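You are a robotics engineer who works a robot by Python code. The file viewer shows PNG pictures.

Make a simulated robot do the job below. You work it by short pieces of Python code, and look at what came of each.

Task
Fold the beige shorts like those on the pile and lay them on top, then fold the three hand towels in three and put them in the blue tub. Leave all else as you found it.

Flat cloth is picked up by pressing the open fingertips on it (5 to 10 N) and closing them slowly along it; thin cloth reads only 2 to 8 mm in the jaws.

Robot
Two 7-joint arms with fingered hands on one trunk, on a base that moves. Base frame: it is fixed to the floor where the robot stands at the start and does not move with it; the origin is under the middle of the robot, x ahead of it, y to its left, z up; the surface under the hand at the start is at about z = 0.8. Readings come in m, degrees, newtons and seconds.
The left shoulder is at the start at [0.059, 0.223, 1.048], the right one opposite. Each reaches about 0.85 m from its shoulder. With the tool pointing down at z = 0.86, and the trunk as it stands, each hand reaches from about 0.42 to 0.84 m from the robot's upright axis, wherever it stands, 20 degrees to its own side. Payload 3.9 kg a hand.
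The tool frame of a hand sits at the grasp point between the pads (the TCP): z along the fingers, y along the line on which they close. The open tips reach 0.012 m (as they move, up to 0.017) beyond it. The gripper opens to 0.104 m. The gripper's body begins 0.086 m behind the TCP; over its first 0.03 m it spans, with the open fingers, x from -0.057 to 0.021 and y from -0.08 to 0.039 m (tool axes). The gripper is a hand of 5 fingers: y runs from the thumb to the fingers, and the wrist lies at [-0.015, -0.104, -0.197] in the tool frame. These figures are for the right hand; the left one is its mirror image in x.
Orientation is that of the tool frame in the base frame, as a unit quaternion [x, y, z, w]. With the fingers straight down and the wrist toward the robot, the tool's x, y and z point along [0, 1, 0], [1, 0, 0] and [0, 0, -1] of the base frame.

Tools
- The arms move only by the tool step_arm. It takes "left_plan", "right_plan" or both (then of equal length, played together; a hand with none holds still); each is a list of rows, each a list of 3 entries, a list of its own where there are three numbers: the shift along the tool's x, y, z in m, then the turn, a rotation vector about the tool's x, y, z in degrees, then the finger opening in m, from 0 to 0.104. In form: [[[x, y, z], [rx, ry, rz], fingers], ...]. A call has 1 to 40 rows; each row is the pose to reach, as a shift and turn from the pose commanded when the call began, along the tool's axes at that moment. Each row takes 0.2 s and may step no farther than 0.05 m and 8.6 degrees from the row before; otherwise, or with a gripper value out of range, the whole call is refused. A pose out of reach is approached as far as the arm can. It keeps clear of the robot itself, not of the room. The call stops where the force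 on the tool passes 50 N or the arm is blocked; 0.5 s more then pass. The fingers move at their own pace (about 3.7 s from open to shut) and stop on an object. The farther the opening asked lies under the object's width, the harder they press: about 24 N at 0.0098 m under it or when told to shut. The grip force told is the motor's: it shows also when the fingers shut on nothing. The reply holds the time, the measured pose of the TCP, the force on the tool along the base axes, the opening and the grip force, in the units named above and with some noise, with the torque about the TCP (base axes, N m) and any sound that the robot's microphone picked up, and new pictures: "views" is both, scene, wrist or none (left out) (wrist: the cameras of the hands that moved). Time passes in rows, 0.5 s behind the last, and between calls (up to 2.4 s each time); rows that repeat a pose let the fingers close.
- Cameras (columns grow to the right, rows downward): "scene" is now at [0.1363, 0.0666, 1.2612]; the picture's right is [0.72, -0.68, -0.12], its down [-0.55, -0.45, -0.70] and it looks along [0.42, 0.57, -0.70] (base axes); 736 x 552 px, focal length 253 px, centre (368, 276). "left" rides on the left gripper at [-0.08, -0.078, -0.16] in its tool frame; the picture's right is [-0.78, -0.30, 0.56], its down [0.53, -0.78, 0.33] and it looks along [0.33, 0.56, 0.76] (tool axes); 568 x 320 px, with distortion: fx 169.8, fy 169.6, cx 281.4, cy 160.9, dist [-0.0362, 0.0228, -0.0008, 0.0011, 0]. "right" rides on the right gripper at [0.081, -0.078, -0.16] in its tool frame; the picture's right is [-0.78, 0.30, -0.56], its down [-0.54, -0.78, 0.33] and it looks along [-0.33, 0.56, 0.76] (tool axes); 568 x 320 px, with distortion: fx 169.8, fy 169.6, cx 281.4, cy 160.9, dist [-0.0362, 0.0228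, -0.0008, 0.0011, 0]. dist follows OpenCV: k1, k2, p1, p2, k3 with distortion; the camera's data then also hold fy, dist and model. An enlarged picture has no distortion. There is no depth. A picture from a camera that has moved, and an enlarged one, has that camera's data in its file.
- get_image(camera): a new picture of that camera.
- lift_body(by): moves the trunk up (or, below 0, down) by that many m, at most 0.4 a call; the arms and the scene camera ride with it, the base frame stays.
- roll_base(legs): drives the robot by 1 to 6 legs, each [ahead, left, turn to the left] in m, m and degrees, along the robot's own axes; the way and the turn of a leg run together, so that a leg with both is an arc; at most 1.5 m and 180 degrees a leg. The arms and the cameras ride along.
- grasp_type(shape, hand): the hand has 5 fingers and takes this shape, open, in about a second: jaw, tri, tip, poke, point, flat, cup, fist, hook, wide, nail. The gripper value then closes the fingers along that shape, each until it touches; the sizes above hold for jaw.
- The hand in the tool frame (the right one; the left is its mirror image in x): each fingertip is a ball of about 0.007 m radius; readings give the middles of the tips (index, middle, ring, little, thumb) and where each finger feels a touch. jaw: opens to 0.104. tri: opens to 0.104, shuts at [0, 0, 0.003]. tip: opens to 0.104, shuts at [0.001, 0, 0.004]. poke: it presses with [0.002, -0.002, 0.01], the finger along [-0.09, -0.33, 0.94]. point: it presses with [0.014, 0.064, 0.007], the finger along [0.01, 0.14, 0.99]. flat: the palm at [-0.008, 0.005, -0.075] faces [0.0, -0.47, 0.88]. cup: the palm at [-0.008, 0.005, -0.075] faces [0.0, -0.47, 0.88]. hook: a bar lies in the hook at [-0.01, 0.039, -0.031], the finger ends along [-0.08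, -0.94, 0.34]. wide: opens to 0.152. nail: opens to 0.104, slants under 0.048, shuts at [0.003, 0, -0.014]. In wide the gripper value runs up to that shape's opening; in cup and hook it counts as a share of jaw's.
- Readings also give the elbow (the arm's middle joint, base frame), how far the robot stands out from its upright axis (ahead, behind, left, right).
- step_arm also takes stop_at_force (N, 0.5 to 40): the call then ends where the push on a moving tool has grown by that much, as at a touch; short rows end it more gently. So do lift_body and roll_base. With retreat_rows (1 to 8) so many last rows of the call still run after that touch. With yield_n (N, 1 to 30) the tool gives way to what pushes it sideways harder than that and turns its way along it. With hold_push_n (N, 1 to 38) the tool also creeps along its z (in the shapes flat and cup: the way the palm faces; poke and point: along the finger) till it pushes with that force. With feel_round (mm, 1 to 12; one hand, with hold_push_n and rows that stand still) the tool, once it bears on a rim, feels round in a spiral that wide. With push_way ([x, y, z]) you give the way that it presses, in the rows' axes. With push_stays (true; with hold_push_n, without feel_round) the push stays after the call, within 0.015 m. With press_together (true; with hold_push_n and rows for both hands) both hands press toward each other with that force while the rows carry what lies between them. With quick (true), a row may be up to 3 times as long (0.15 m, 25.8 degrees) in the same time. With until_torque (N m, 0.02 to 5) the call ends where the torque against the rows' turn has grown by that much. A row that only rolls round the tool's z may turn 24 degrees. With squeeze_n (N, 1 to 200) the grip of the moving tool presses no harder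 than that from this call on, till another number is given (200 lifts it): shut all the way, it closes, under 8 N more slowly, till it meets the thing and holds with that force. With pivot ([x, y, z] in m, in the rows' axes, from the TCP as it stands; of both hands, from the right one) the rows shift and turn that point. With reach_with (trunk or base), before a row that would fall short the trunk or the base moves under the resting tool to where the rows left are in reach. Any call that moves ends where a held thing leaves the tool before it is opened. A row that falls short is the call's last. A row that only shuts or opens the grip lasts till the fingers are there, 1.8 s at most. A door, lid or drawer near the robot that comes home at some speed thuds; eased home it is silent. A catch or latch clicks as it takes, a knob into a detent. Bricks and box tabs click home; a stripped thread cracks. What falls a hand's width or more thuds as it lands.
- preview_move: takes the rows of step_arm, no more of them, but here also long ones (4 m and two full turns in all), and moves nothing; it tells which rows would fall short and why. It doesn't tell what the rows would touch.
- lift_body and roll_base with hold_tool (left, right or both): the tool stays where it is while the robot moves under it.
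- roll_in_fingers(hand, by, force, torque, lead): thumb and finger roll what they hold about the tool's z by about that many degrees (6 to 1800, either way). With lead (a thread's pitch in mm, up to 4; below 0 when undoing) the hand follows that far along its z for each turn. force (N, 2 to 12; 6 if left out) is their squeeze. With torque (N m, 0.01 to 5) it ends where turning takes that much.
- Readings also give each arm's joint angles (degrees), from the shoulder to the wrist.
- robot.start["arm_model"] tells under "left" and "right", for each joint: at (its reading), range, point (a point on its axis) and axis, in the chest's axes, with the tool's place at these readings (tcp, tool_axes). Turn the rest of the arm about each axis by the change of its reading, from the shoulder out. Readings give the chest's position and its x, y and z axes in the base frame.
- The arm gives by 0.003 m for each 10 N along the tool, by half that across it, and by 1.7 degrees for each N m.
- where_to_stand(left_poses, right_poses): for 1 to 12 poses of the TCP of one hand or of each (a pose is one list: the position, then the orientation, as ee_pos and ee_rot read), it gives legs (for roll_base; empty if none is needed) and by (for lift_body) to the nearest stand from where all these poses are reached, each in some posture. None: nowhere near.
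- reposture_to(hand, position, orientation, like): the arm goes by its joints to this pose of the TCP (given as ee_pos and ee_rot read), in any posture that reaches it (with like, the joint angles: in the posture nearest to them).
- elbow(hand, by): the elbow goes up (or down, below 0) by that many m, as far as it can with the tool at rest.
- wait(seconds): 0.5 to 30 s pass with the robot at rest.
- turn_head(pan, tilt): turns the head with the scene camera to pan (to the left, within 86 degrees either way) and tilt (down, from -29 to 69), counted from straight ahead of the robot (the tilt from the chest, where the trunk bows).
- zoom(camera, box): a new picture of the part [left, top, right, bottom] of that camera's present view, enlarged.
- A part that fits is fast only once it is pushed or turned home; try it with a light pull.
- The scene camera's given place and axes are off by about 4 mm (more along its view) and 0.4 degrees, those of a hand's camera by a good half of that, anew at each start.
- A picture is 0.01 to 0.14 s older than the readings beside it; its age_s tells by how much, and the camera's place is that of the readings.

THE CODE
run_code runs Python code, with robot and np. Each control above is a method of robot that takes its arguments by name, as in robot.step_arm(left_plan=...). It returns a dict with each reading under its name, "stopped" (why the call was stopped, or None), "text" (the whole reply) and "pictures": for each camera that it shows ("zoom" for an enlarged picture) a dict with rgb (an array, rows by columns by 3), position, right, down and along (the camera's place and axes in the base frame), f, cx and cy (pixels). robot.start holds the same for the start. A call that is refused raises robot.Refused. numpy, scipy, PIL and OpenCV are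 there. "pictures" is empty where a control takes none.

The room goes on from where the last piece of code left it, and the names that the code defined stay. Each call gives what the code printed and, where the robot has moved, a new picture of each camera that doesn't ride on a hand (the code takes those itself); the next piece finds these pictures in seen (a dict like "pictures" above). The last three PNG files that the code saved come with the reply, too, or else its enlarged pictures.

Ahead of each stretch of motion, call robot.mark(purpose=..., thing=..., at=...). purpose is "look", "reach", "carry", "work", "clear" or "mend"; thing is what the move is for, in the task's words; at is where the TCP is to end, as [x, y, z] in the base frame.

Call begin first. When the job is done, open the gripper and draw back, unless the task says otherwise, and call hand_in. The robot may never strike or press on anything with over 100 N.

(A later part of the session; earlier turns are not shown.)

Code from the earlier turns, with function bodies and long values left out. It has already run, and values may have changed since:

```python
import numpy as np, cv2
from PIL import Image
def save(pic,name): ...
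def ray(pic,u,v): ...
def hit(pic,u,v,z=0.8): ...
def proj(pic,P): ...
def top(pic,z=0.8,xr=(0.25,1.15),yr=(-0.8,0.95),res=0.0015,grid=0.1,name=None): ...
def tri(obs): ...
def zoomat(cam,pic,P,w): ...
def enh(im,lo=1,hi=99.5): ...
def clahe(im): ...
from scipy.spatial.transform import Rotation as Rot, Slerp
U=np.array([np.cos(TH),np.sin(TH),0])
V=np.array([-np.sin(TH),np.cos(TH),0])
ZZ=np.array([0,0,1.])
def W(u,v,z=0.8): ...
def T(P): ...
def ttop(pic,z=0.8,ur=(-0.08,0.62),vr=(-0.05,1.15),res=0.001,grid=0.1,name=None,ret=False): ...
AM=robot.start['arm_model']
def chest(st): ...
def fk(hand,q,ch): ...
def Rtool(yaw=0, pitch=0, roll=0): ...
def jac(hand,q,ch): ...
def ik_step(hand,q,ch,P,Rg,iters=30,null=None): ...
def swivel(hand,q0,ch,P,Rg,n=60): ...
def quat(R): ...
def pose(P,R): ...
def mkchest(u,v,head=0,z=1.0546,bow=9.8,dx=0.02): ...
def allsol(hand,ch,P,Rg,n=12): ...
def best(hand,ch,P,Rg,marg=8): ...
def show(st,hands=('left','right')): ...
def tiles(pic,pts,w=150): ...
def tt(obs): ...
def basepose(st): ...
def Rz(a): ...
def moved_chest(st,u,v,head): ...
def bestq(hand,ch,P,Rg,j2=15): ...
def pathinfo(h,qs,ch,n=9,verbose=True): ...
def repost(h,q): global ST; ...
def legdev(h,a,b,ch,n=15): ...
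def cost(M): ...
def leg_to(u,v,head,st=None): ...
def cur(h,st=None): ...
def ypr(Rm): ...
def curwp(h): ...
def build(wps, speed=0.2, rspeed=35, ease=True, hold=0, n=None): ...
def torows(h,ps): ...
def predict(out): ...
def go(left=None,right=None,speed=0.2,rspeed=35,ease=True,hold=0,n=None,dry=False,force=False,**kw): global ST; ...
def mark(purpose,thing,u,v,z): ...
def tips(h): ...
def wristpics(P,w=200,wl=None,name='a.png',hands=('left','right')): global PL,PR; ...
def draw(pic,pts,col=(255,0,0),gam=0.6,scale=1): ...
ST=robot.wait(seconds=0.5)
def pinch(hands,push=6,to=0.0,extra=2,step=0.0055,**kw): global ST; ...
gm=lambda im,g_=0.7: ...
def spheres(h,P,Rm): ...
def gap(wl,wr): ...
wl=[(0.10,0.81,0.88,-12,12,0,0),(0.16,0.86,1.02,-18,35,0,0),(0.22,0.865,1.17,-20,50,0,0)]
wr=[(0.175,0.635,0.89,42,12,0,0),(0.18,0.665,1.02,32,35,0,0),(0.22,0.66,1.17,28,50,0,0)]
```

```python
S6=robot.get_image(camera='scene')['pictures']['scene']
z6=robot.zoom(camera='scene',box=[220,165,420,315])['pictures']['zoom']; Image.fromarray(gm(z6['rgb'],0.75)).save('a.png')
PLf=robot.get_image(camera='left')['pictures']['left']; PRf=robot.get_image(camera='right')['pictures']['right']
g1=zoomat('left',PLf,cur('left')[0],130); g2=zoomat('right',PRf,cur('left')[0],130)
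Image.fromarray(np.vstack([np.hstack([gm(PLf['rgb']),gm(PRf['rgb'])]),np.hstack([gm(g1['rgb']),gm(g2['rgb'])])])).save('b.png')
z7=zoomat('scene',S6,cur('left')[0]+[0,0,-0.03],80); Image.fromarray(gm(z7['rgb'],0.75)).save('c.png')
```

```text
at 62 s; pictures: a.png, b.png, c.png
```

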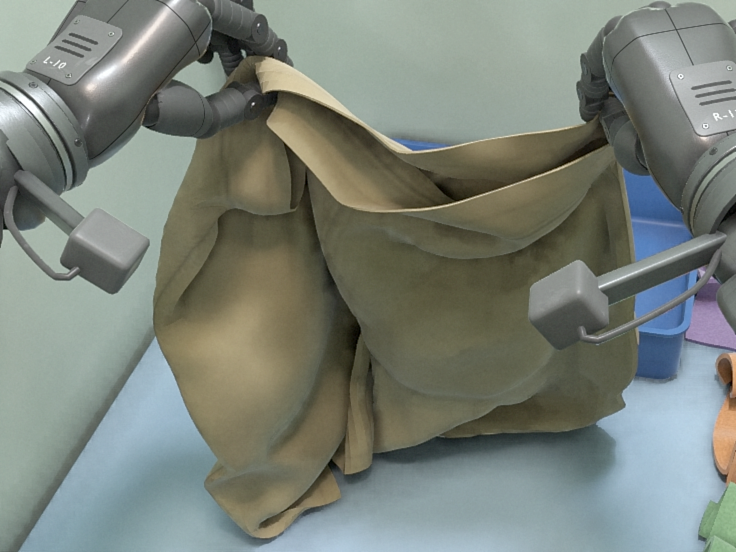

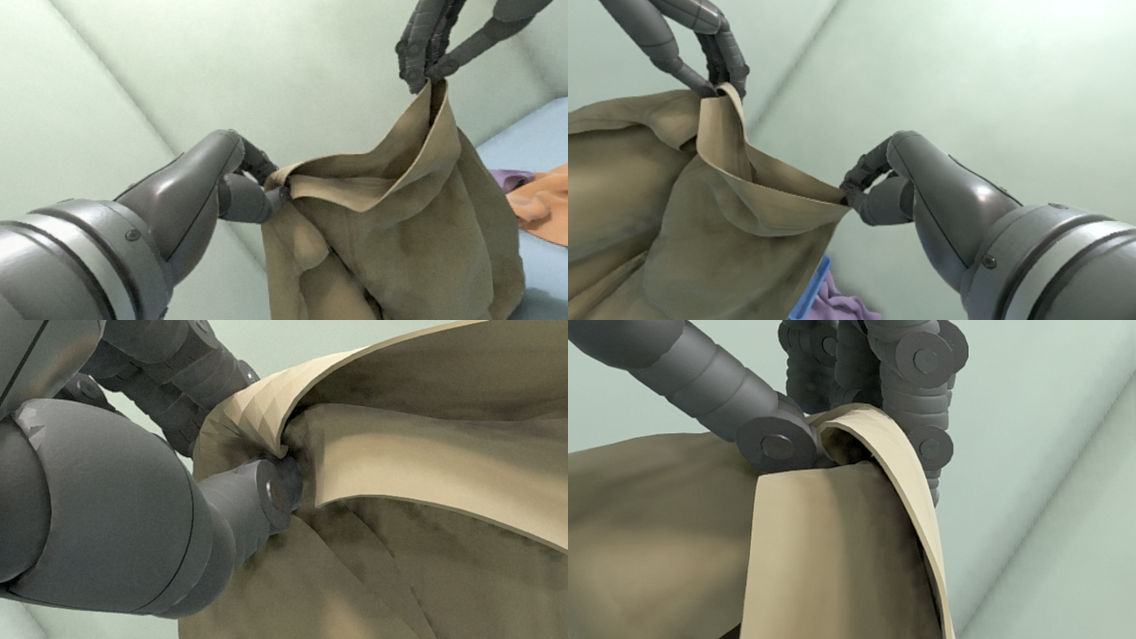

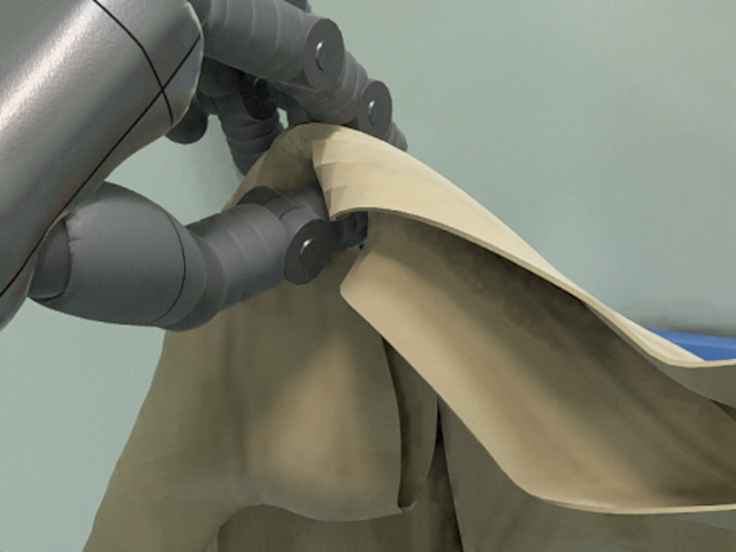

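```python
k1=tt([(z6,412,152),(PLf,366,152),(PRf,745-568,140)]); k2=tt([(z6,345,207),(PLf,361,212),(PRf,699-568,150)])
pl=tt([(z7,342,291),(g1,317,508-320),(g2,760-568,477-320)]); pl2=tt([(z7,330,219),(g1,283,453-320),(g2,822-568,432-320)])
pr=tt([(z6,608,135),(PLf,436,82),(PRf,848-568,200)])
print(k1,k2,pl,pl2,pr,sep='\n')
d=lambda a,b:np.linalg.norm(a[0]-b[0])
print('far',d(pl2,k1)+d(k1,pr),'near',d(pl,k2)+d(k2,pr))
for uv in [(262,540),(210,483),(342,497),(357,474),(625,405),(440,437)]:
    print(uv,[T(hit(z6,*uv,z=z)) for z in (0.8,0.85,0.9)])
```

```text
(array([0.186, 0.774, 1.154]), [16.7, 8.0, 3.3])
(array([0.182, 0.815, 1.113]), [12.4, 5.1, 3.7])
(array([0.192, 0.859, 1.157]), [26.9, 24.8, 8.2])
(array([0.197, 0.858, 1.173]), [27.0, 14.8, 18.7])
(array([0.21 , 0.658, 1.164]), [13.4, 6.6, 3.4])
far 0.20626779895114894 near 0.2310489456370308
(262, 540) [array([0.111, 0.915, 0.8  ]), array([0.084, 0.892, 0.85 ]), array([0.056, 0.87 , 0.9  ])]
(210, 483) [array([0.157, 0.981, 0.8  ]), array([0.127, 0.954, 0.85 ]), array([0.096, 0.926, 0.9  ])]
(342, 497) [array([0.164, 0.864, 0.8  ]), array([0.133, 0.845, 0.85 ]), array([0.102, 0.826, 0.9  ])]
(357, 474) [array([0.19 , 0.859, 0.8  ]), array([0.157, 0.84 , 0.85 ]), array([0.124, 0.821, 0.9  ])]
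(625, 405) [array([0.311, 0.637, 0.8  ]), array([0.269, 0.635, 0.85 ]), array([0.227, 0.633, 0.9  ])]
(440, 437) [array([0.243, 0.797, 0.8  ]), array([0.206, 0.783, 0.85 ]), array([0.169, 0.769, 0.9  ])]
at 62 s; pictures: none, as the robot has not moved
```

```python
a=robot.zoom(camera='scene',box=[250,185,340,252])['pictures']['zoom']
b=robot.zoom(camera='scene',box=[255,245,345,312])['pictures']['zoom']
c=robot.zoom(camera='scene',box=[315,195,405,262])['pictures']['zoom']
d_=robot.zoom(camera='scene',box=[315,235,405,302])['pictures']['zoom']
Image.fromarray(np.vstack([np.hstack([clahe(a['rgb']),clahe(c['rgb'])]),np.hstack([clahe(b['rgb']),clahe(d_['rgb'])])])).save('a.png')
e=robot.zoom(camera='right',box=[0,60,200,172])['pictures']['zoom']; f_=robot.zoom(camera='right',box=[0,170,260,316])['pictures']['zoom']
g_=robot.zoom(camera='left',box=[240,160,440,272])['pictures']['zoom']; h_=robot.zoom(camera='left',box=[350,60,568,183])['pictures']['zoom']
Image.fromarray(np.vstack([np.hstack([clahe(e['rgb']),clahe(f_['rgb'])]),np.hstack([clahe(g_['rgb']),clahe(h_['rgb'])])])).save('b.png')
```

```text
at 62 s; pictures: a.png, b.png
```

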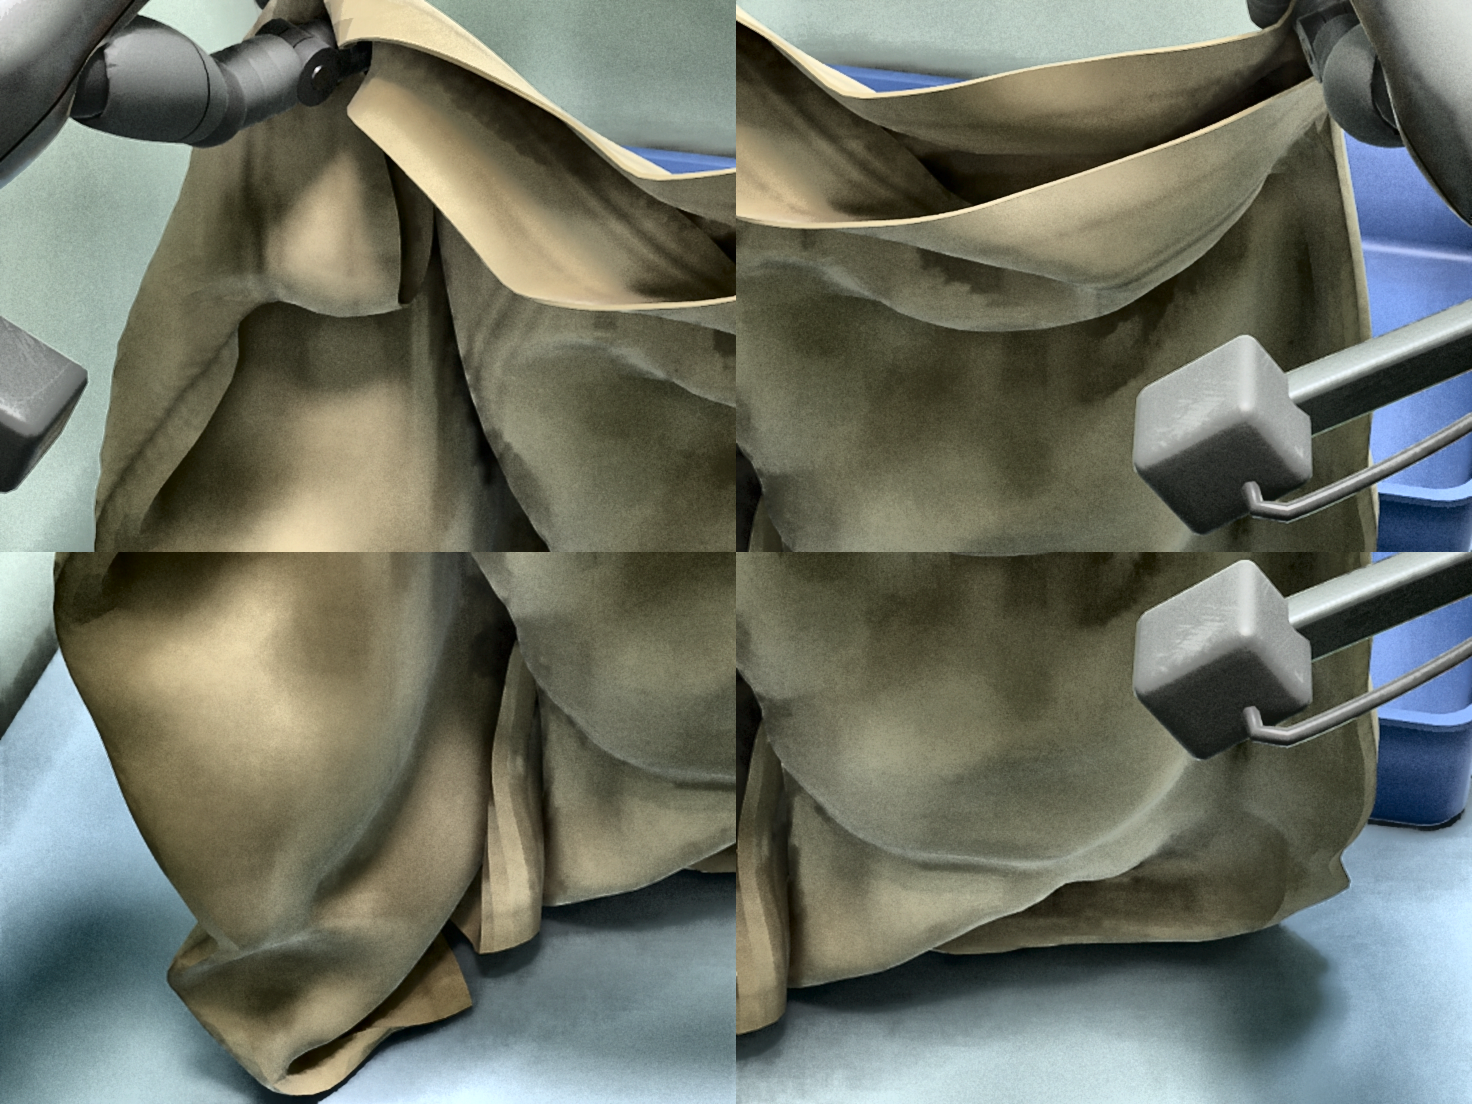

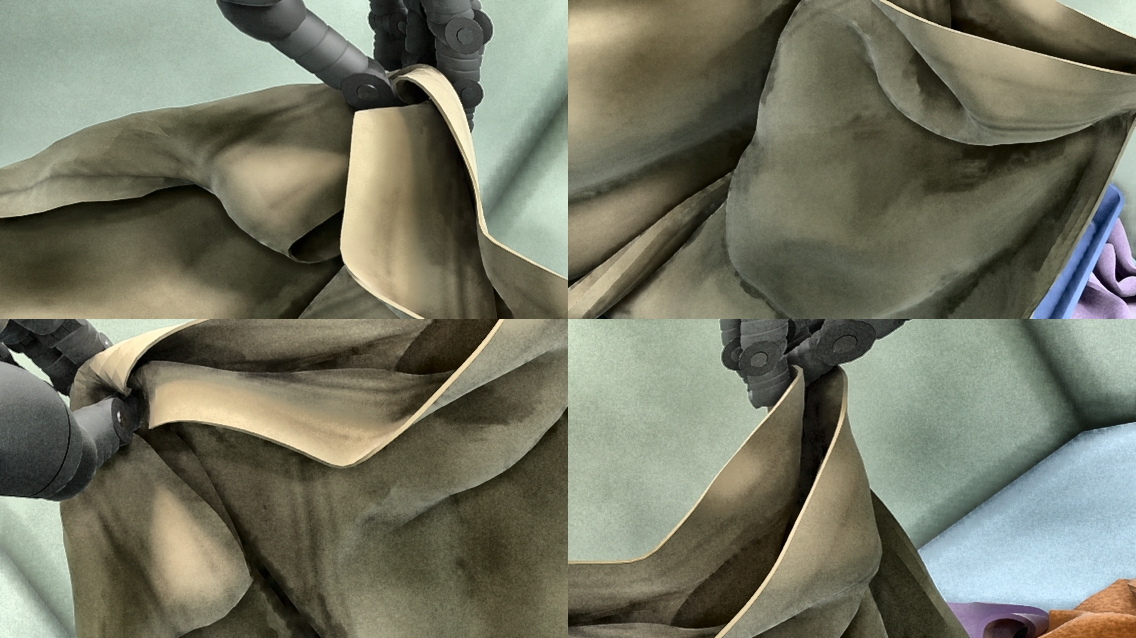

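```python
mark('mend','beige shorts',0.14,0.88,1.08)
wl=[(0.20,0.835,1.14,-18,52,0,0),(0.185,0.79,1.125,-18,55,0,0)]
wr=[(0.215,0.665,1.235,26,58,0,0),(0.21,0.68,1.30,24,65,0,0)]
print([gap(a,b) for a,b in zip(wl,wr)])
go(left=wl,right=wr,speed=0.1,rspeed=25)
go(left=[(0.185,0.79,1.125,-18,55,0,0.035),(0.15,0.82,1.125,-15,55,0,0.05),(0.11,0.88,1.09,-10,55,0,0.06)],speed=0.1)
wp=wristpics({'left':W(0.2,0.7,1.05),'right':cur('right')[0]},200,420)
S=robot.get_image(camera='scene')['pictures']['scene']
z6=zoomat('scene',S,W(0.2,0.7,1.08),230); Image.fromarray(gm(z6['rgb'],0.75)).save('b.png')
```

```text
[np.float64(0.106), np.float64(0.104)]
 pred left 9 rows; q end [ 18.  17. -13. 120.  31. -39.  -3.] elbow end [-0.254  0.928  0.966] elb v [0.928 0.994] wrist v [0.873 0.949] err 0.0
 pred right 9 rows; q end [ 50.  11. -39. 121. -14. -65.  40.] elbow end [-0.007  0.376  1.062] elb v [0.322 0.376] wrist v [0.546 0.576] err 0.0
left tcp [0.185 0.79  1.126] F [-0.7, 0.4, -0.9] open 0.0039 grip 24.4 q [18.0, 16.8, -12.9, 120.4, 30.1, -39.8, -2.5] elb [-0.253  0.927  0.966]
right tcp [0.21 0.68 1.3 ] F [0.8, -1.3, -1.1] open 0.0 grip 24.5 q [50.9, 12.6, -40.2, 121.4, -13.9, -65.5, 41.7] elb [-0.004  0.368  1.068]
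t 64.4 stopped None base [-0.321  0.597] 10.2 chest [-0.348  0.592  1.26 ] bow 0.2 travel [-0.373, 0.018] out [0.56, 0.32, 0.38, 0.35]
  > left joints allow a turn about the tool's z of: [300.0, -20.0]
  > right joints allow a turn about the tool's z of: [50.0, -320.0]
 pred left 15 rows; q end [ -2.  26.   1. 129.  35. -31.  -2.] elbow end [-0.367  0.962  0.967] elb v [0.928 0.962] wrist v [0.872 0.933] err 0.0
left tcp [0.11 0.88 1.09] F [-0.6, 0.3, -0.4] open 0.0591 grip 0.0 q [-1.8, 26.3, 0.6, 129.9, 33.8, -31.6, -1.4] elb [-0.366  0.962  0.966]
t 69.4 stopped None base [-0.321  0.597] 10.2 chest [-0.349  0.592  1.26 ] bow 0.1 travel [-0.373, 0.018] out [0.56, 0.32, 0.44, 0.35]
  > left joints allow a turn about the tool's z of: [30.0, -30.0]
at 71 s; pictures: scene, a.png, b.png
```

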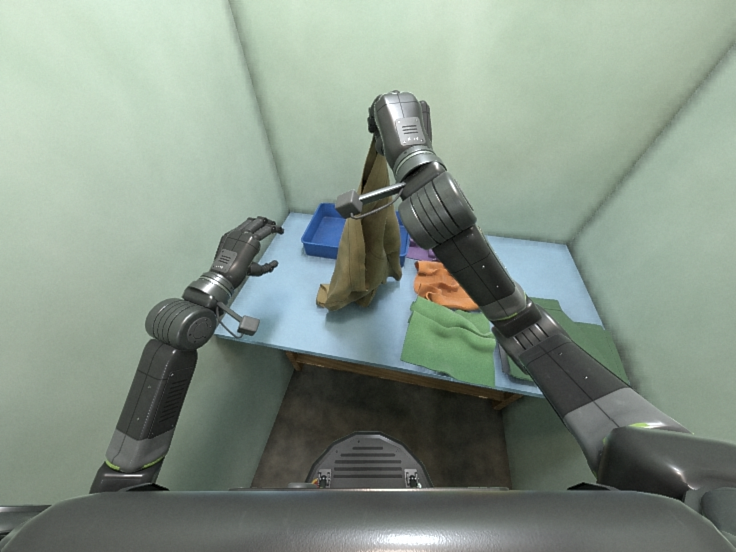

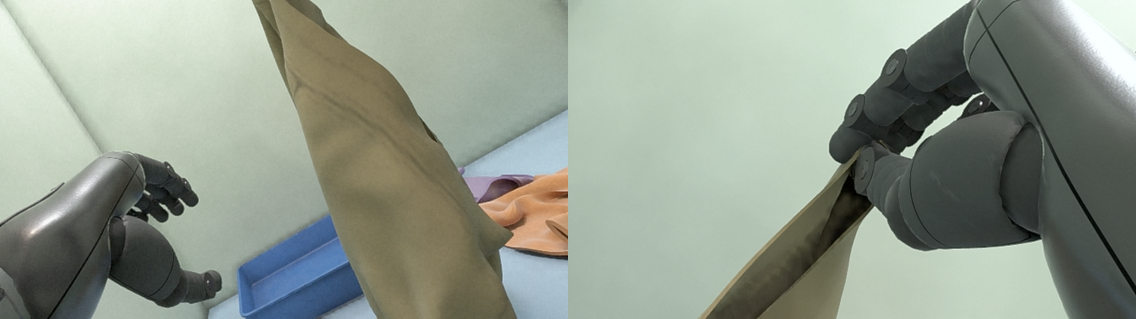

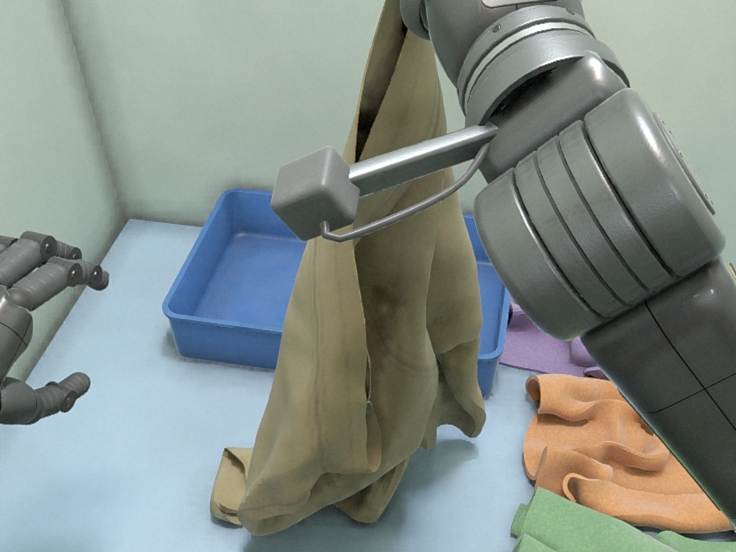

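```python
S=robot.get_image(camera='scene')['pictures']['scene']
PLf=robot.get_image(camera='left')['pictures']['left']; PRf=robot.get_image(camera='right')['pictures']['right']
C,e=tt([(z6,376,471),(wp['left'],512,236)]); print(C,e)
zc=zoomat('scene',S,W(*C)+[0,0,0.03],90); zcl=zoomat('left',PLf,W(*C)+[0,0,0.03],170); zcr=zoomat('right',PRf,W(*C)+[0,0,0.03],170)
Image.fromarray(gm(zc['rgb'],0.75)).save('a.png')
Image.fromarray(np.vstack([np.hstack([gm(PLf['rgb']),gm(PRf['rgb'])]),np.hstack([gm(zcl['rgb']),gm(zcr['rgb'])])])).save('b.png')
```

```text
[0.121 0.68  0.957] [5.0, 9.0]
at 75 s; pictures: a.png, b.png
```

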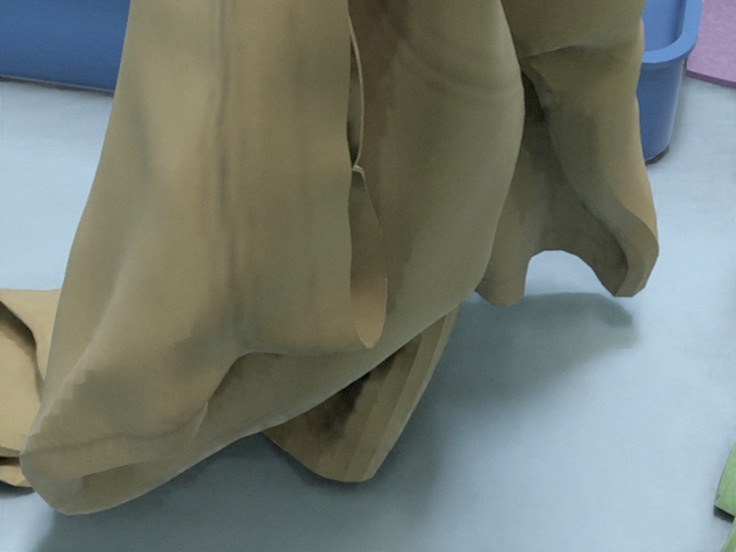

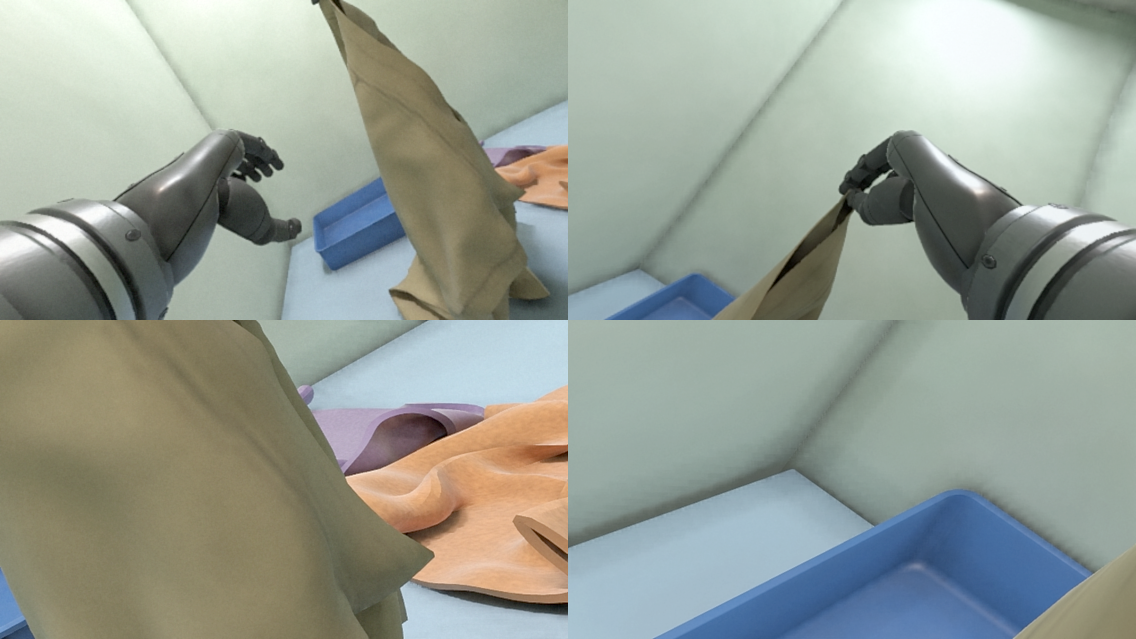

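```python
print('C',tt([(zc,370,346),(zcl,433,555-320)]))
print('groove bottom',tt([(zc,241,353),(zcl,355,612-320)]))
print('edge above',tt([(zc,351,170),(zcl,330,455-320)]))
print('hip',tt([(zc,62,513),(PLf,455,319)]))
print('hem tip',tt([(zc,350,481),(PLf,548,293)]))
def Rshake(az,elev=0):
    z=U*np.cos(np.radians(az))+V*np.sin(np.radians(az)); y=np.cross(ZZ,z)
    z=z*np.cos(np.radians(elev))+ZZ*np.sin(np.radians(elev)); return np.stack([np.cross(y,z),y,z],1)
ch=chest(ST)
for az in (-10,10,30):
    for el in (0,-25):
        q,e=ik_step('left',ST['left_joint angles'],ch,W(0.15,0.75,0.975),Rshake(az,el),80); print(az,el,np.round(q),round(e,4),T(fk('left',q,ch)[2][3]),np.round(ypr(Rshake(az,el))))
for yaw,v in ((-15,0.66),(-35,0.64),(-35,0.6),(-55,0.6)):
    q,e=ik_step('right',ST['right_joint angles'],ch,W(0.22,v,1.36),Rtool(yaw,65),80); print('R',yaw,v,np.round(q),round(e,4),T(fk('right',q,ch)[2][3]),T(fk('right',q,ch)[2][5]))
```

```text
C (array([0.121, 0.681, 0.958]), [10.6, 18.4])
groove bottom (array([0.105, 0.717, 0.967]), [9.8, 16.9])
edge above (array([0.138, 0.686, 1.002]), [29.4, 39.2])
hip (array([0.126, 0.796, 0.844]), [44.3, 29.7])
hem tip (array([0.166, 0.696, 0.811]), [11.2, 9.5])
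-10 0 [ -3.  26. -21.  98.  35.  14.  73.] 0.1817 [-0.375  0.953  0.963] [ 80.   0. -90.]
-10 -25 [ -7.  26. -17. 103.  43.   4.  44.] 0.2241 [-0.395  0.951  0.964] [ 80.   0. -65.]
10 0 [ -6.  26. -20.  96.  38.  25.  66.] 0.2543 [-0.389  0.951  0.964] [100.   0. -90.]
10 -25 [-11.  26. -14. 104.  34.   9.  44.] 0.3089 [-0.412  0.949  0.966] [100.   0. -65.]
30 0 [-11.  26. -14.  99.  34.  28.  60.] 0.3349 [-0.412  0.949  0.966] [120.   0. -90.]
30 -25 [-15.  26. -10. 106.  34.  14.  44.] 0.3802 [-0.432  0.946  0.97 ] [120.   0. -65.]
R -15 0.66 [ 65.  -8. -47. 101. -50. -97.  40.] 0.0 [0.013 0.488 1.135] [0.001 0.703 1.349]
R -35 0.64 [ 48.  13. -44. 109. -64. -66.  52.] 0.1657 [-0.013  0.366  1.055] [0.059 0.599 1.235]
R -35 0.6 [  62.  -12.  -41.   94.  -70. -100.   34.] 0.0 [-0.002  0.512  1.126] [0.029 0.716 1.349]
R -55 0.6 [ 44.  13. -37. 115. -68. -66.  35.] 0.2023 [-0.027  0.362  1.039] [0.052 0.567 1.247]
at 75 s; pictures: none, as the robot has not moved
```

```python
def ik_step(hand,q,ch,P,Rg,iters=30,null=None):
    q=np.array(q,float); lo,hi=np.array(AM[hand]['range']).T
    for _ in range(iters):
        p,Rt,pts,ax,J=jac(hand,q,ch)
        e=np.r_[P-p,0.25*Rot.from_matrix(Rg@Rt.T).as_rotvec()]; Jw=J.copy(); Jw[3:]*=0.25
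        ne=np.linalg.norm(e)
        if ne<3e-4: break
        if ne>0.025: e=e*0.025/ne
        free=np.ones(7,bool)
        for k in range(3):
            Jf=Jw*free; dq=Jf.T@np.linalg.solve(Jf@Jf.T+1e-4*np.eye(6),e)
            n=np.abs(dq).max()
            if n>0.2: dq*=0.2/n
            bad=((q+np.degrees(dq)>hi-2)&(dq>0))|((q+np.degrees(dq)<lo+2)&(dq<0))
            if not (bad&free).any(): break
            free&=~bad
        q=np.clip(q+np.degrees(dq),lo+1,hi-1)
    p,Rt,pts,ax=fk(hand,q,ch)
    return q,np.linalg.norm(np.r_[P-p,0.25*Rot.from_matrix(Rg@Rt.T).as_rotvec()])
mark('mend','beige shorts',0.24,0.655,1.04)
go(right=[(0.15,0.66,1.155,24,58,0,0),(0.19,0.655,1.09,24,48,0,0),(0.24,0.655,1.04,24,40,0,0)],speed=0.1,rspeed=25)
def sview(P,w=200,name='b.png',g=0.8):
    global S,SZ
    S=robot.get_image(camera='scene')['pictures']['scene']; SZ=zoomat('scene',S,W(*P),w); Image.fromarray(gm(SZ['rgb'],g)).save(name); return SZ
sview((0.13,0.72,0.85),170)
wp=wristpics(W(0.1,0.7,0.85),300,250)
```

```text
pred right 17 rows; q end [ 34.  22. -46. 110. -10. -56.  48.] elbow end [-0.068  0.305  1.011] elb v [0.302 0.366] wrist v [0.553 0.574] err 0.0001
right tcp [0.24  0.655 1.041] F [0.3, -0.4, -0.5] open 0.0 grip 24.0 q [33.9, 21.8, -45.5, 109.8, -9.5, -55.8, 47.1] elb [-0.07   0.306  1.011]
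t 79.4 stopped None base [-0.321  0.597] 10.2 chest [-0.349  0.592  1.26 ] bow 0.1 travel [-0.373, 0.018] out [0.59, 0.32, 0.43, 0.4]
  > right joints allow a turn about the tool's z of: [60.0, -70.0]
at 80 s; pictures: scene, b.png, a.png
```

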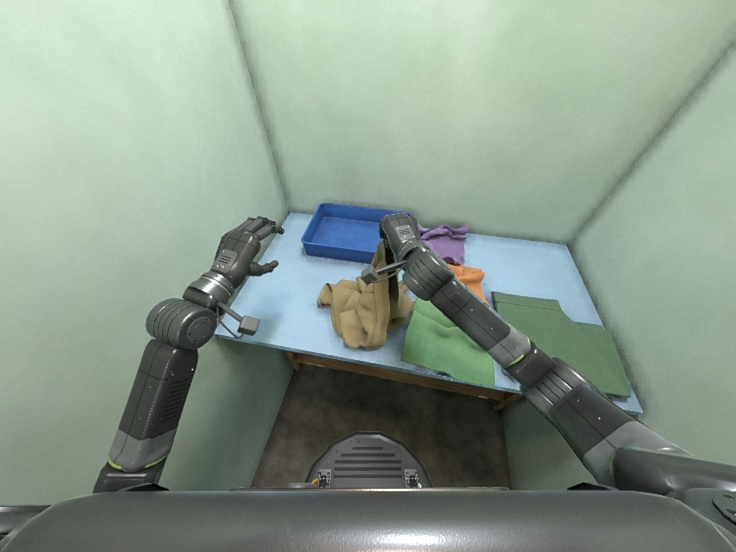

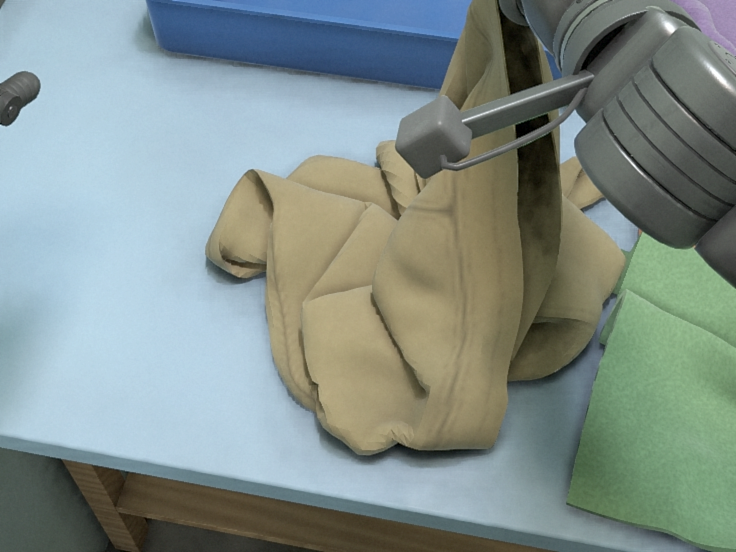

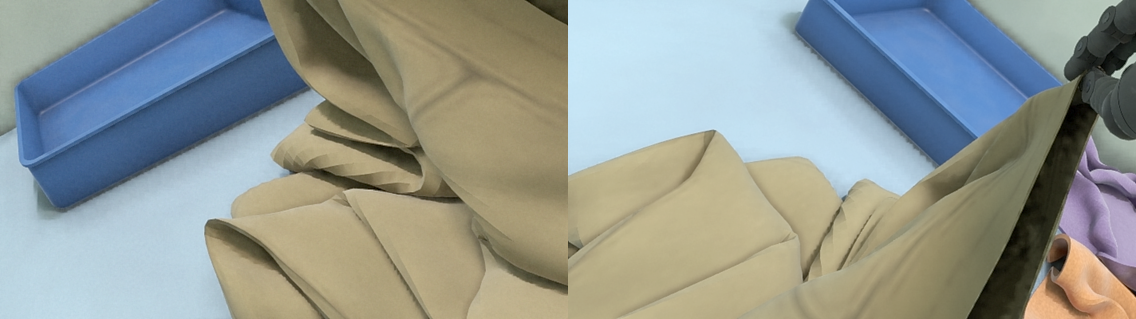

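```python
Cc=T(hit(SZ,492,447,0.806)); print(Cc,np.linalg.norm(W(*Cc)-cur('right')[0]))
zc=zoomat('scene',S,W(*Cc)+[0.02,0.02,0],70); Image.fromarray(clahe(zc['rgb'])).save('b.png')
PLf=robot.get_image(camera='left')['pictures']['left']; PRf=robot.get_image(camera='right')['pictures']['right']
print(proj(PLf,W(*Cc)),proj(PRf,W(*Cc)))
Image.fromarray(np.hstack([gm(PLf['rgb']),gm(PRf['rgb'])])).save('a.png')
ttop([SZ,zc],z=0.808,ur=(0.0,0.24),vr=(0.56,0.84),res=0.0004,grid=0.02,name='c.png')
```

```text
[0.046 0.623 0.806] 0.3056304108784191
[8529.166 3159.37 ] [-11416.291  18921.584]
at 80 s; pictures: b.png, a.png, c.png
```

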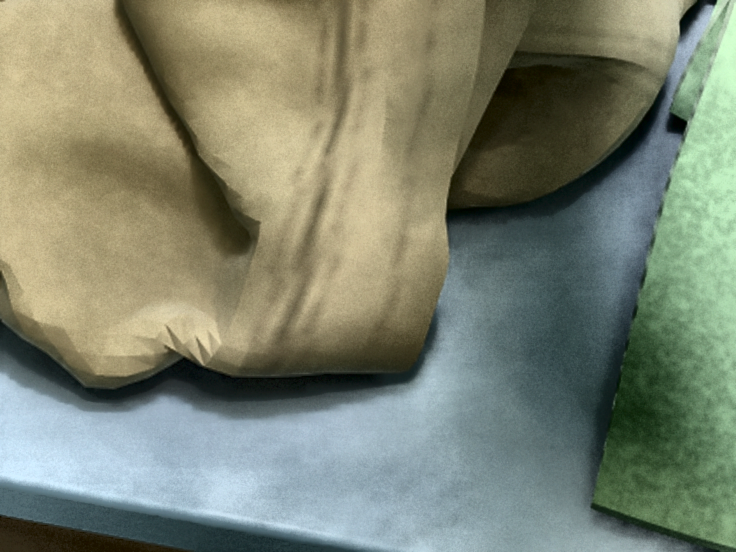

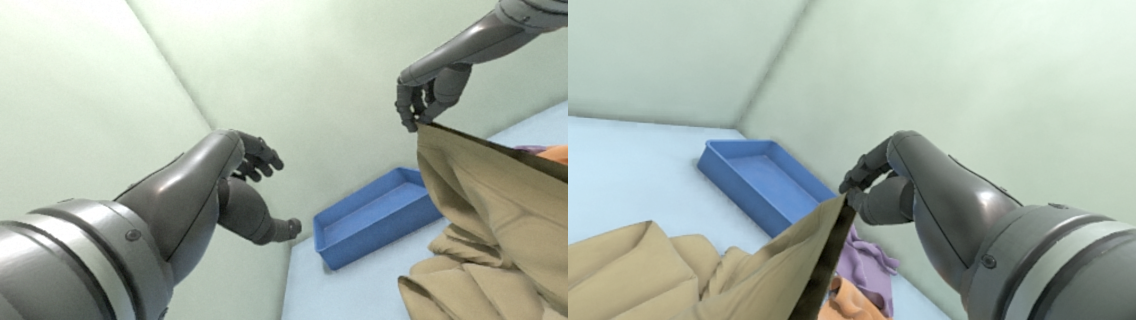

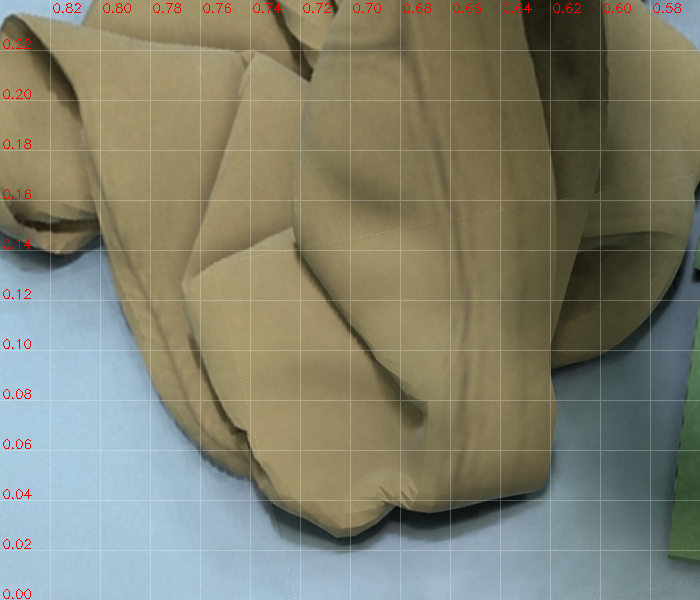

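```python
mark('reach','beige shorts',0.055,0.64,0.814)
wl=[(0.06,0.76,0.97,-10,30,0,0.05),(0.045,0.655,0.875,-10,10,0,0.044),(0.053,0.641,0.842,-10,5,0,0.044)]
wr=[(0.24,0.655,1.035,35,38,0,0),(0.24,0.655,1.028,42,36,0,0),(0.24,0.655,1.025,44,35,0,0)]
print([gap(a,b) for a,b in zip(wl,wr)])
if go(left=wl,right=wr,speed=0.16):
    go(left=[(0.055,0.641,0.806,-10,5,0,0.044)],speed=0.03,ease=False,stop_at_force=4)
    print(tips('left'))
    wp=wristpics(cur('left')[0],150,170)
```

```text
[np.float64(0.105), np.float64(0.088), np.float64(0.076)]
 pred left 13 rows; q end [ -4. -11. -28. 110. -15. -69.   3.] elbow end [-0.345  0.745  0.94 ] elb v [0.745 0.95 ] wrist v [0.677 0.923] err 0.0003
 pred right 13 rows; q end [ 45.  34. -54. 104.  23. -37.  34.] elbow end [-0.037  0.246  1.069] elb v [0.246 0.302] wrist v [0.506 0.554] err 0.0001
left tcp [0.054 0.641 0.842] F [-0.3, -0.4, -0.4] open 0.0453 grip 0.1 q [14.2, 11.8, -51.8, 110.4, -5.2, -74.5, 36.0] elb [-0.27   0.885  0.949]
right tcp [0.24  0.656 1.025] F [0.5, -0.1, -0.3] open 0.0 grip 24.6 q [44.3, 34.2, -53.6, 104.1, 22.5, -36.7, 33.8] elb [-0.039  0.247  1.067]
t 83.8 stopped None base [-0.321  0.597] 10.2 chest [-0.349  0.591  1.259] bow 0.1 travel [-0.373, 0.018] out [0.6, 0.32, 0.34, 0.47]
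  > left joints allow a turn about the tool's z of: [230.0, -40.0]
  > right joints allow a turn about the tool's z of: [100.0, -30.0]
 pred left 6 rows; q end [ 13.  12. -52. 105.  -6. -68.  37.] elbow end [-0.278  0.884  0.948] elb v [0.884 0.884] wrist v [0.677 0.677] err 0.0001
left tcp [0.055 0.641 0.815] F [-0.4, -0.5, 1.5] open 0.0438 grip 0.1 q [13.2, 12.0, -52.0, 106.3, -5.6, -69.6, 36.2] elb [-0.276  0.886  0.947]
t 86.1 stopped stopped in row 6 (left hand): the force on the tool changed by as much as was asked; the commanded pose now lies on the row's line, as far along as the tool got base [-0.321  0.597] 10.2 chest [-0.348  0.591  1.259] bow 0.1 travel [-0.374, 0.018] out [0.6, 0.32, 0.34, 0.47]
  > left joints allow a turn about the tool's z of: [230.0, -40.0]
  > stopped in row 6 (left hand): the force on the tool changed by as much as was asked; the commanded pose now lies on the row's line, as far along as the tool got
[[0.083 0.63  0.812]
 [0.086 0.647 0.814]
 [0.089 0.664 0.817]
 [0.093 0.678 0.829]
 [0.027 0.647 0.81 ]]
at 86 s; pictures: scene, a.png
```

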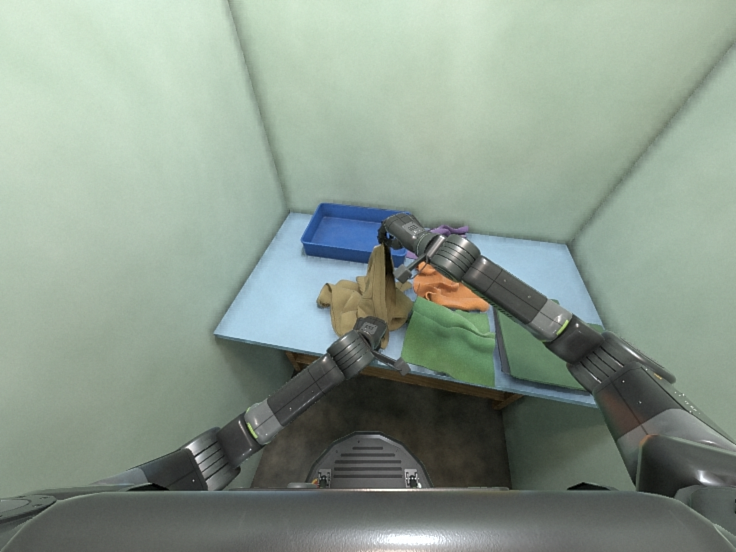

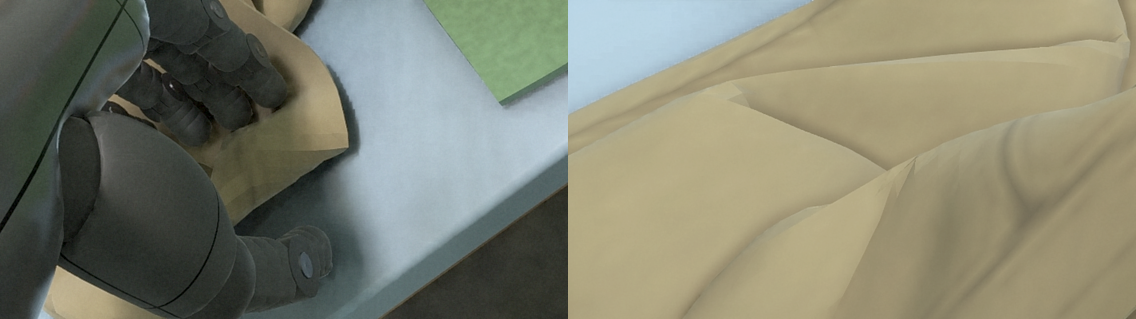

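```python
go(left=[(0.058,0.641,0.8135,-10,5,0,0.044)],n=2,ease=False,hold_push_n=6)
pinch(('left',),push=6)
wp=wristpics(cur('left')[0],130,130,hands=('left',))
```

```text
pred left 2 rows; q end [ 13.  12. -52. 106.  -6. -69.  36.] elbow end [-0.275  0.883  0.948] elb v [0.883 0.883] wrist v [0.677 0.678] err 0.0
left tcp [0.057 0.64  0.815] F [-2.5, 0.4, 7.4] open 0.0462 grip 0.1 q [13.2, 11.6, -52.0, 105.7, -6.3, -69.5, 36.6] elb [-0.275  0.882  0.947]
t 87.1 stopped None base [-0.321  0.597] 10.2 chest [-0.349  0.591  1.259] bow 0.1 travel [-0.374, 0.018] out [0.6, 0.32, 0.34, 0.47]
  > left joints allow a turn about the tool's z of: [230.0, -40.0]
left tcp [0.058 0.64  0.812] F [0.6, -0.7, 7.5] open 0.0075 grip 23.9 q [12.9, 11.7, -52.1, 105.4, -7.0, -68.4, 36.8] elb [-0.277  0.883  0.947]
t 91.1 stopped None base [-0.321  0.597] 10.2 chest [-0.349  0.59   1.259] bow 0.1 travel [-0.374, 0.018] out [0.6, 0.32, 0.34, 0.47]
  > left joints allow a turn about the tool's z of: [230.0, -40.0]
at 91 s; pictures: scene, a.png
```

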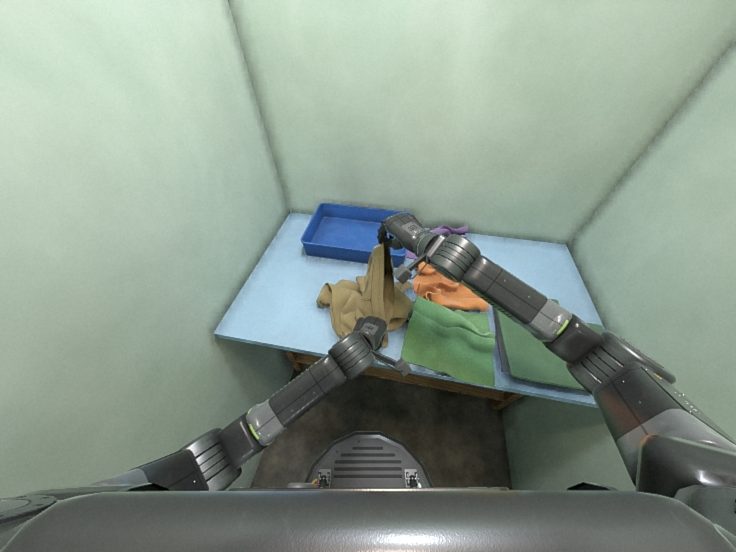

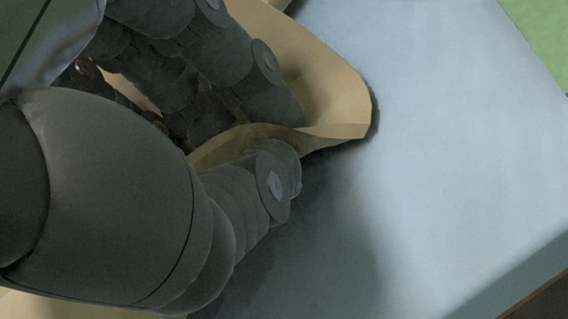

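```python
mark('work','beige shorts',0.27,0.93,1.32)
wl=[(0.08,0.68,0.89,-12,12,0,0),(0.16,0.83,1.06,-12,40,0,0),(0.23,0.92,1.22,-5,58,0,0),(0.28,0.925,1.33,-3,68,0,0)]
wr=[(0.24,0.655,1.05,42,38,0,0),(0.24,0.655,1.13,35,48,0,0),(0.255,0.64,1.23,30,58,0,0),(0.28,0.62,1.33,25,68,0,0)]
print([gap(a,b) for a,b in zip(wl,wr)],[np.linalg.norm(np.array(a[:3])-b[:3]) for a,b in zip(wl,wr)])
go(left=wl,right=wr,speed=0.16,dry=True)
```

```text
[np.float64(0.08), np.float64(0.118), np.float64(0.169), np.float64(0.169)] [np.float64(0.22765104875664421), np.float64(0.20475595229443258), np.float64(0.2812916635807041), np.float64(0.30500000000000005)]
 pred left 22 rows; q end [ 52.  33. -21. 100.  19. -34.  27.] elbow end [-0.154  1.026  1.105] elb v [0.888 1.054] wrist v [0.684 0.954] err 0.0002
 pred right 22 rows; q end [ 55.  23. -35. 113.  -3. -51.  43.] elbow end [0.008 0.307 1.098] elb v [0.247 0.307] wrist v [0.506 0.519] err 0.0003
every row is in reach
left fingertips at the last pose, as now bent (base frame): [[0.511, 0.551, 1.334], [0.507, 0.568, 1.333], [0.501, 0.583, 1.332], [0.487, 0.596, 1.338], [0.501, 0.555, 1.324]]
right fingertips at the last pose, as now bent (base frame): [[0.564, 0.265, 1.332], [0.577, 0.254, 1.337], [0.581, 0.237, 1.332], [0.583, 0.218, 1.338], [0.567, 0.255, 1.333]]
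NOT MOVED
at 91 s; pictures: scene
```

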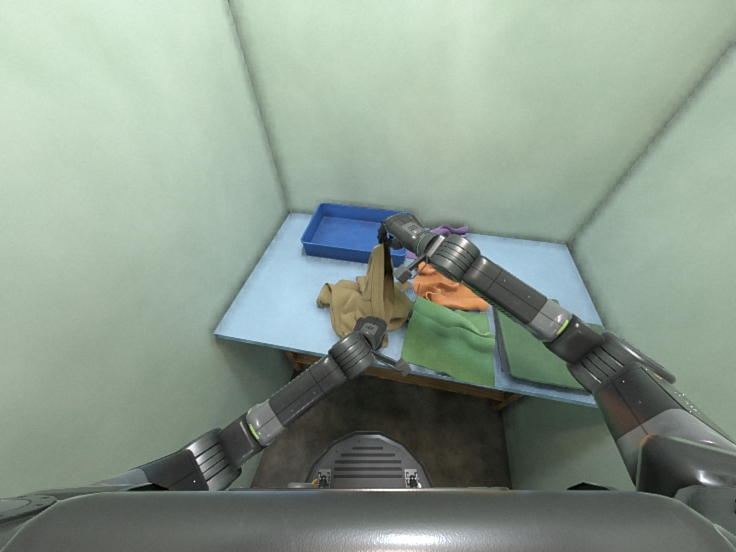

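```python
wl1=[(0.08,0.68,0.89,-12,12,0,0),(0.19,0.81,1.08,-12,42,0,0)]
wr1=[(0.24,0.655,1.05,42,38,0,0),(0.245,0.645,1.16,33,50,0,0)]
go(left=wl1,right=wr1,speed=0.16)
ST=robot.elbow(hand='left',by=-0.035); show(ST,('left',))
wl=[(0.25,0.89,1.22,-5,58,0,0),(0.29,0.905,1.33,-3,68,0,0)]
wr=[(0.26,0.625,1.24,30,58,0,0),(0.29,0.60,1.33,25,68,0,0)]
go(left=wl,right=wr,speed=0.16,dry=True)
```

```text
pred left 13 rows; q end [ 27.  33. -29. 118.  16. -46.  28.] elbow end [-0.243  1.009  1.019] elb v [0.889 1.009] wrist v [0.684 0.868] err 0.0002
 pred right 13 rows; q end [ 44.  29. -42. 115.   5. -50.  43.] elbow end [-0.034  0.271  1.057] elb v [0.247 0.271] wrist v [0.506 0.513] err 0.0003
left tcp [0.193 0.81  1.076] F [-0.7, -0.2, -1.7] open 0.0045 grip 23.8 q [26.7, 32.0, -28.4, 117.9, 16.4, -46.8, 26.6] elb [-0.24   1.007  1.015]
right tcp [0.246 0.646 1.16 ] F [0.4, -0.1, -1.1] open 0.0 grip 23.6 q [43.9, 29.2, -42.1, 115.8, 5.6, -50.1, 42.7] elb [-0.034  0.272  1.059]
t 94.8 stopped None base [-0.321  0.597] 10.2 chest [-0.348  0.592  1.26 ] bow 0.2 travel [-0.374, 0.018] out [0.6, 0.32, 0.46, 0.45]
  > left joints allow a turn about the tool's z of: [280.0, -60.0]
  > right joints allow a turn about the tool's z of: [80.0, -50.0]
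left tcp [0.193 0.81  1.075] F [-0.3, 0.1, -1.5] open 0.0042 grip 24.1 q [22.2, 23.1, -19.8, 117.9, 19.7, -50.0, 13.4] elb [-0.243  0.962  0.985]
t 96.1 stopped None base [-0.321  0.597] 10.2 chest [-0.348  0.592  1.259] bow 0.2 travel [-0.374, 0.018] out [0.6, 0.32, 0.42, 0.45]
 pred left 11 rows; q end [ 50.  20. -12. 100.  21. -39.  12.] elbow end [-0.125  0.97   1.077] elb v [0.964 0.979] wrist v [0.875 0.932] err 0.0003
 pred right 11 rows; q end [ 55.  27. -34. 112.  -0. -49.  44.] elbow end [0.005 0.288 1.102] elb v [0.271 0.288] wrist v [0.492 0.514] err 0.0003
every row is in reach
left fingertips at the last pose, as now bent (base frame): [[0.521, 0.534, 1.341], [0.515, 0.549, 1.339], [0.508, 0.564, 1.335], [0.495, 0.578, 1.341], [0.51, 0.537, 1.33]]
right fingertips at the last pose, as now bent (base frame): [[0.576, 0.246, 1.333], [0.59, 0.236, 1.338], [0.594, 0.218, 1.332], [0.595, 0.199, 1.338], [0.579, 0.236, 1.333]]
NOT MOVED
at 96 s; pictures: scene
```

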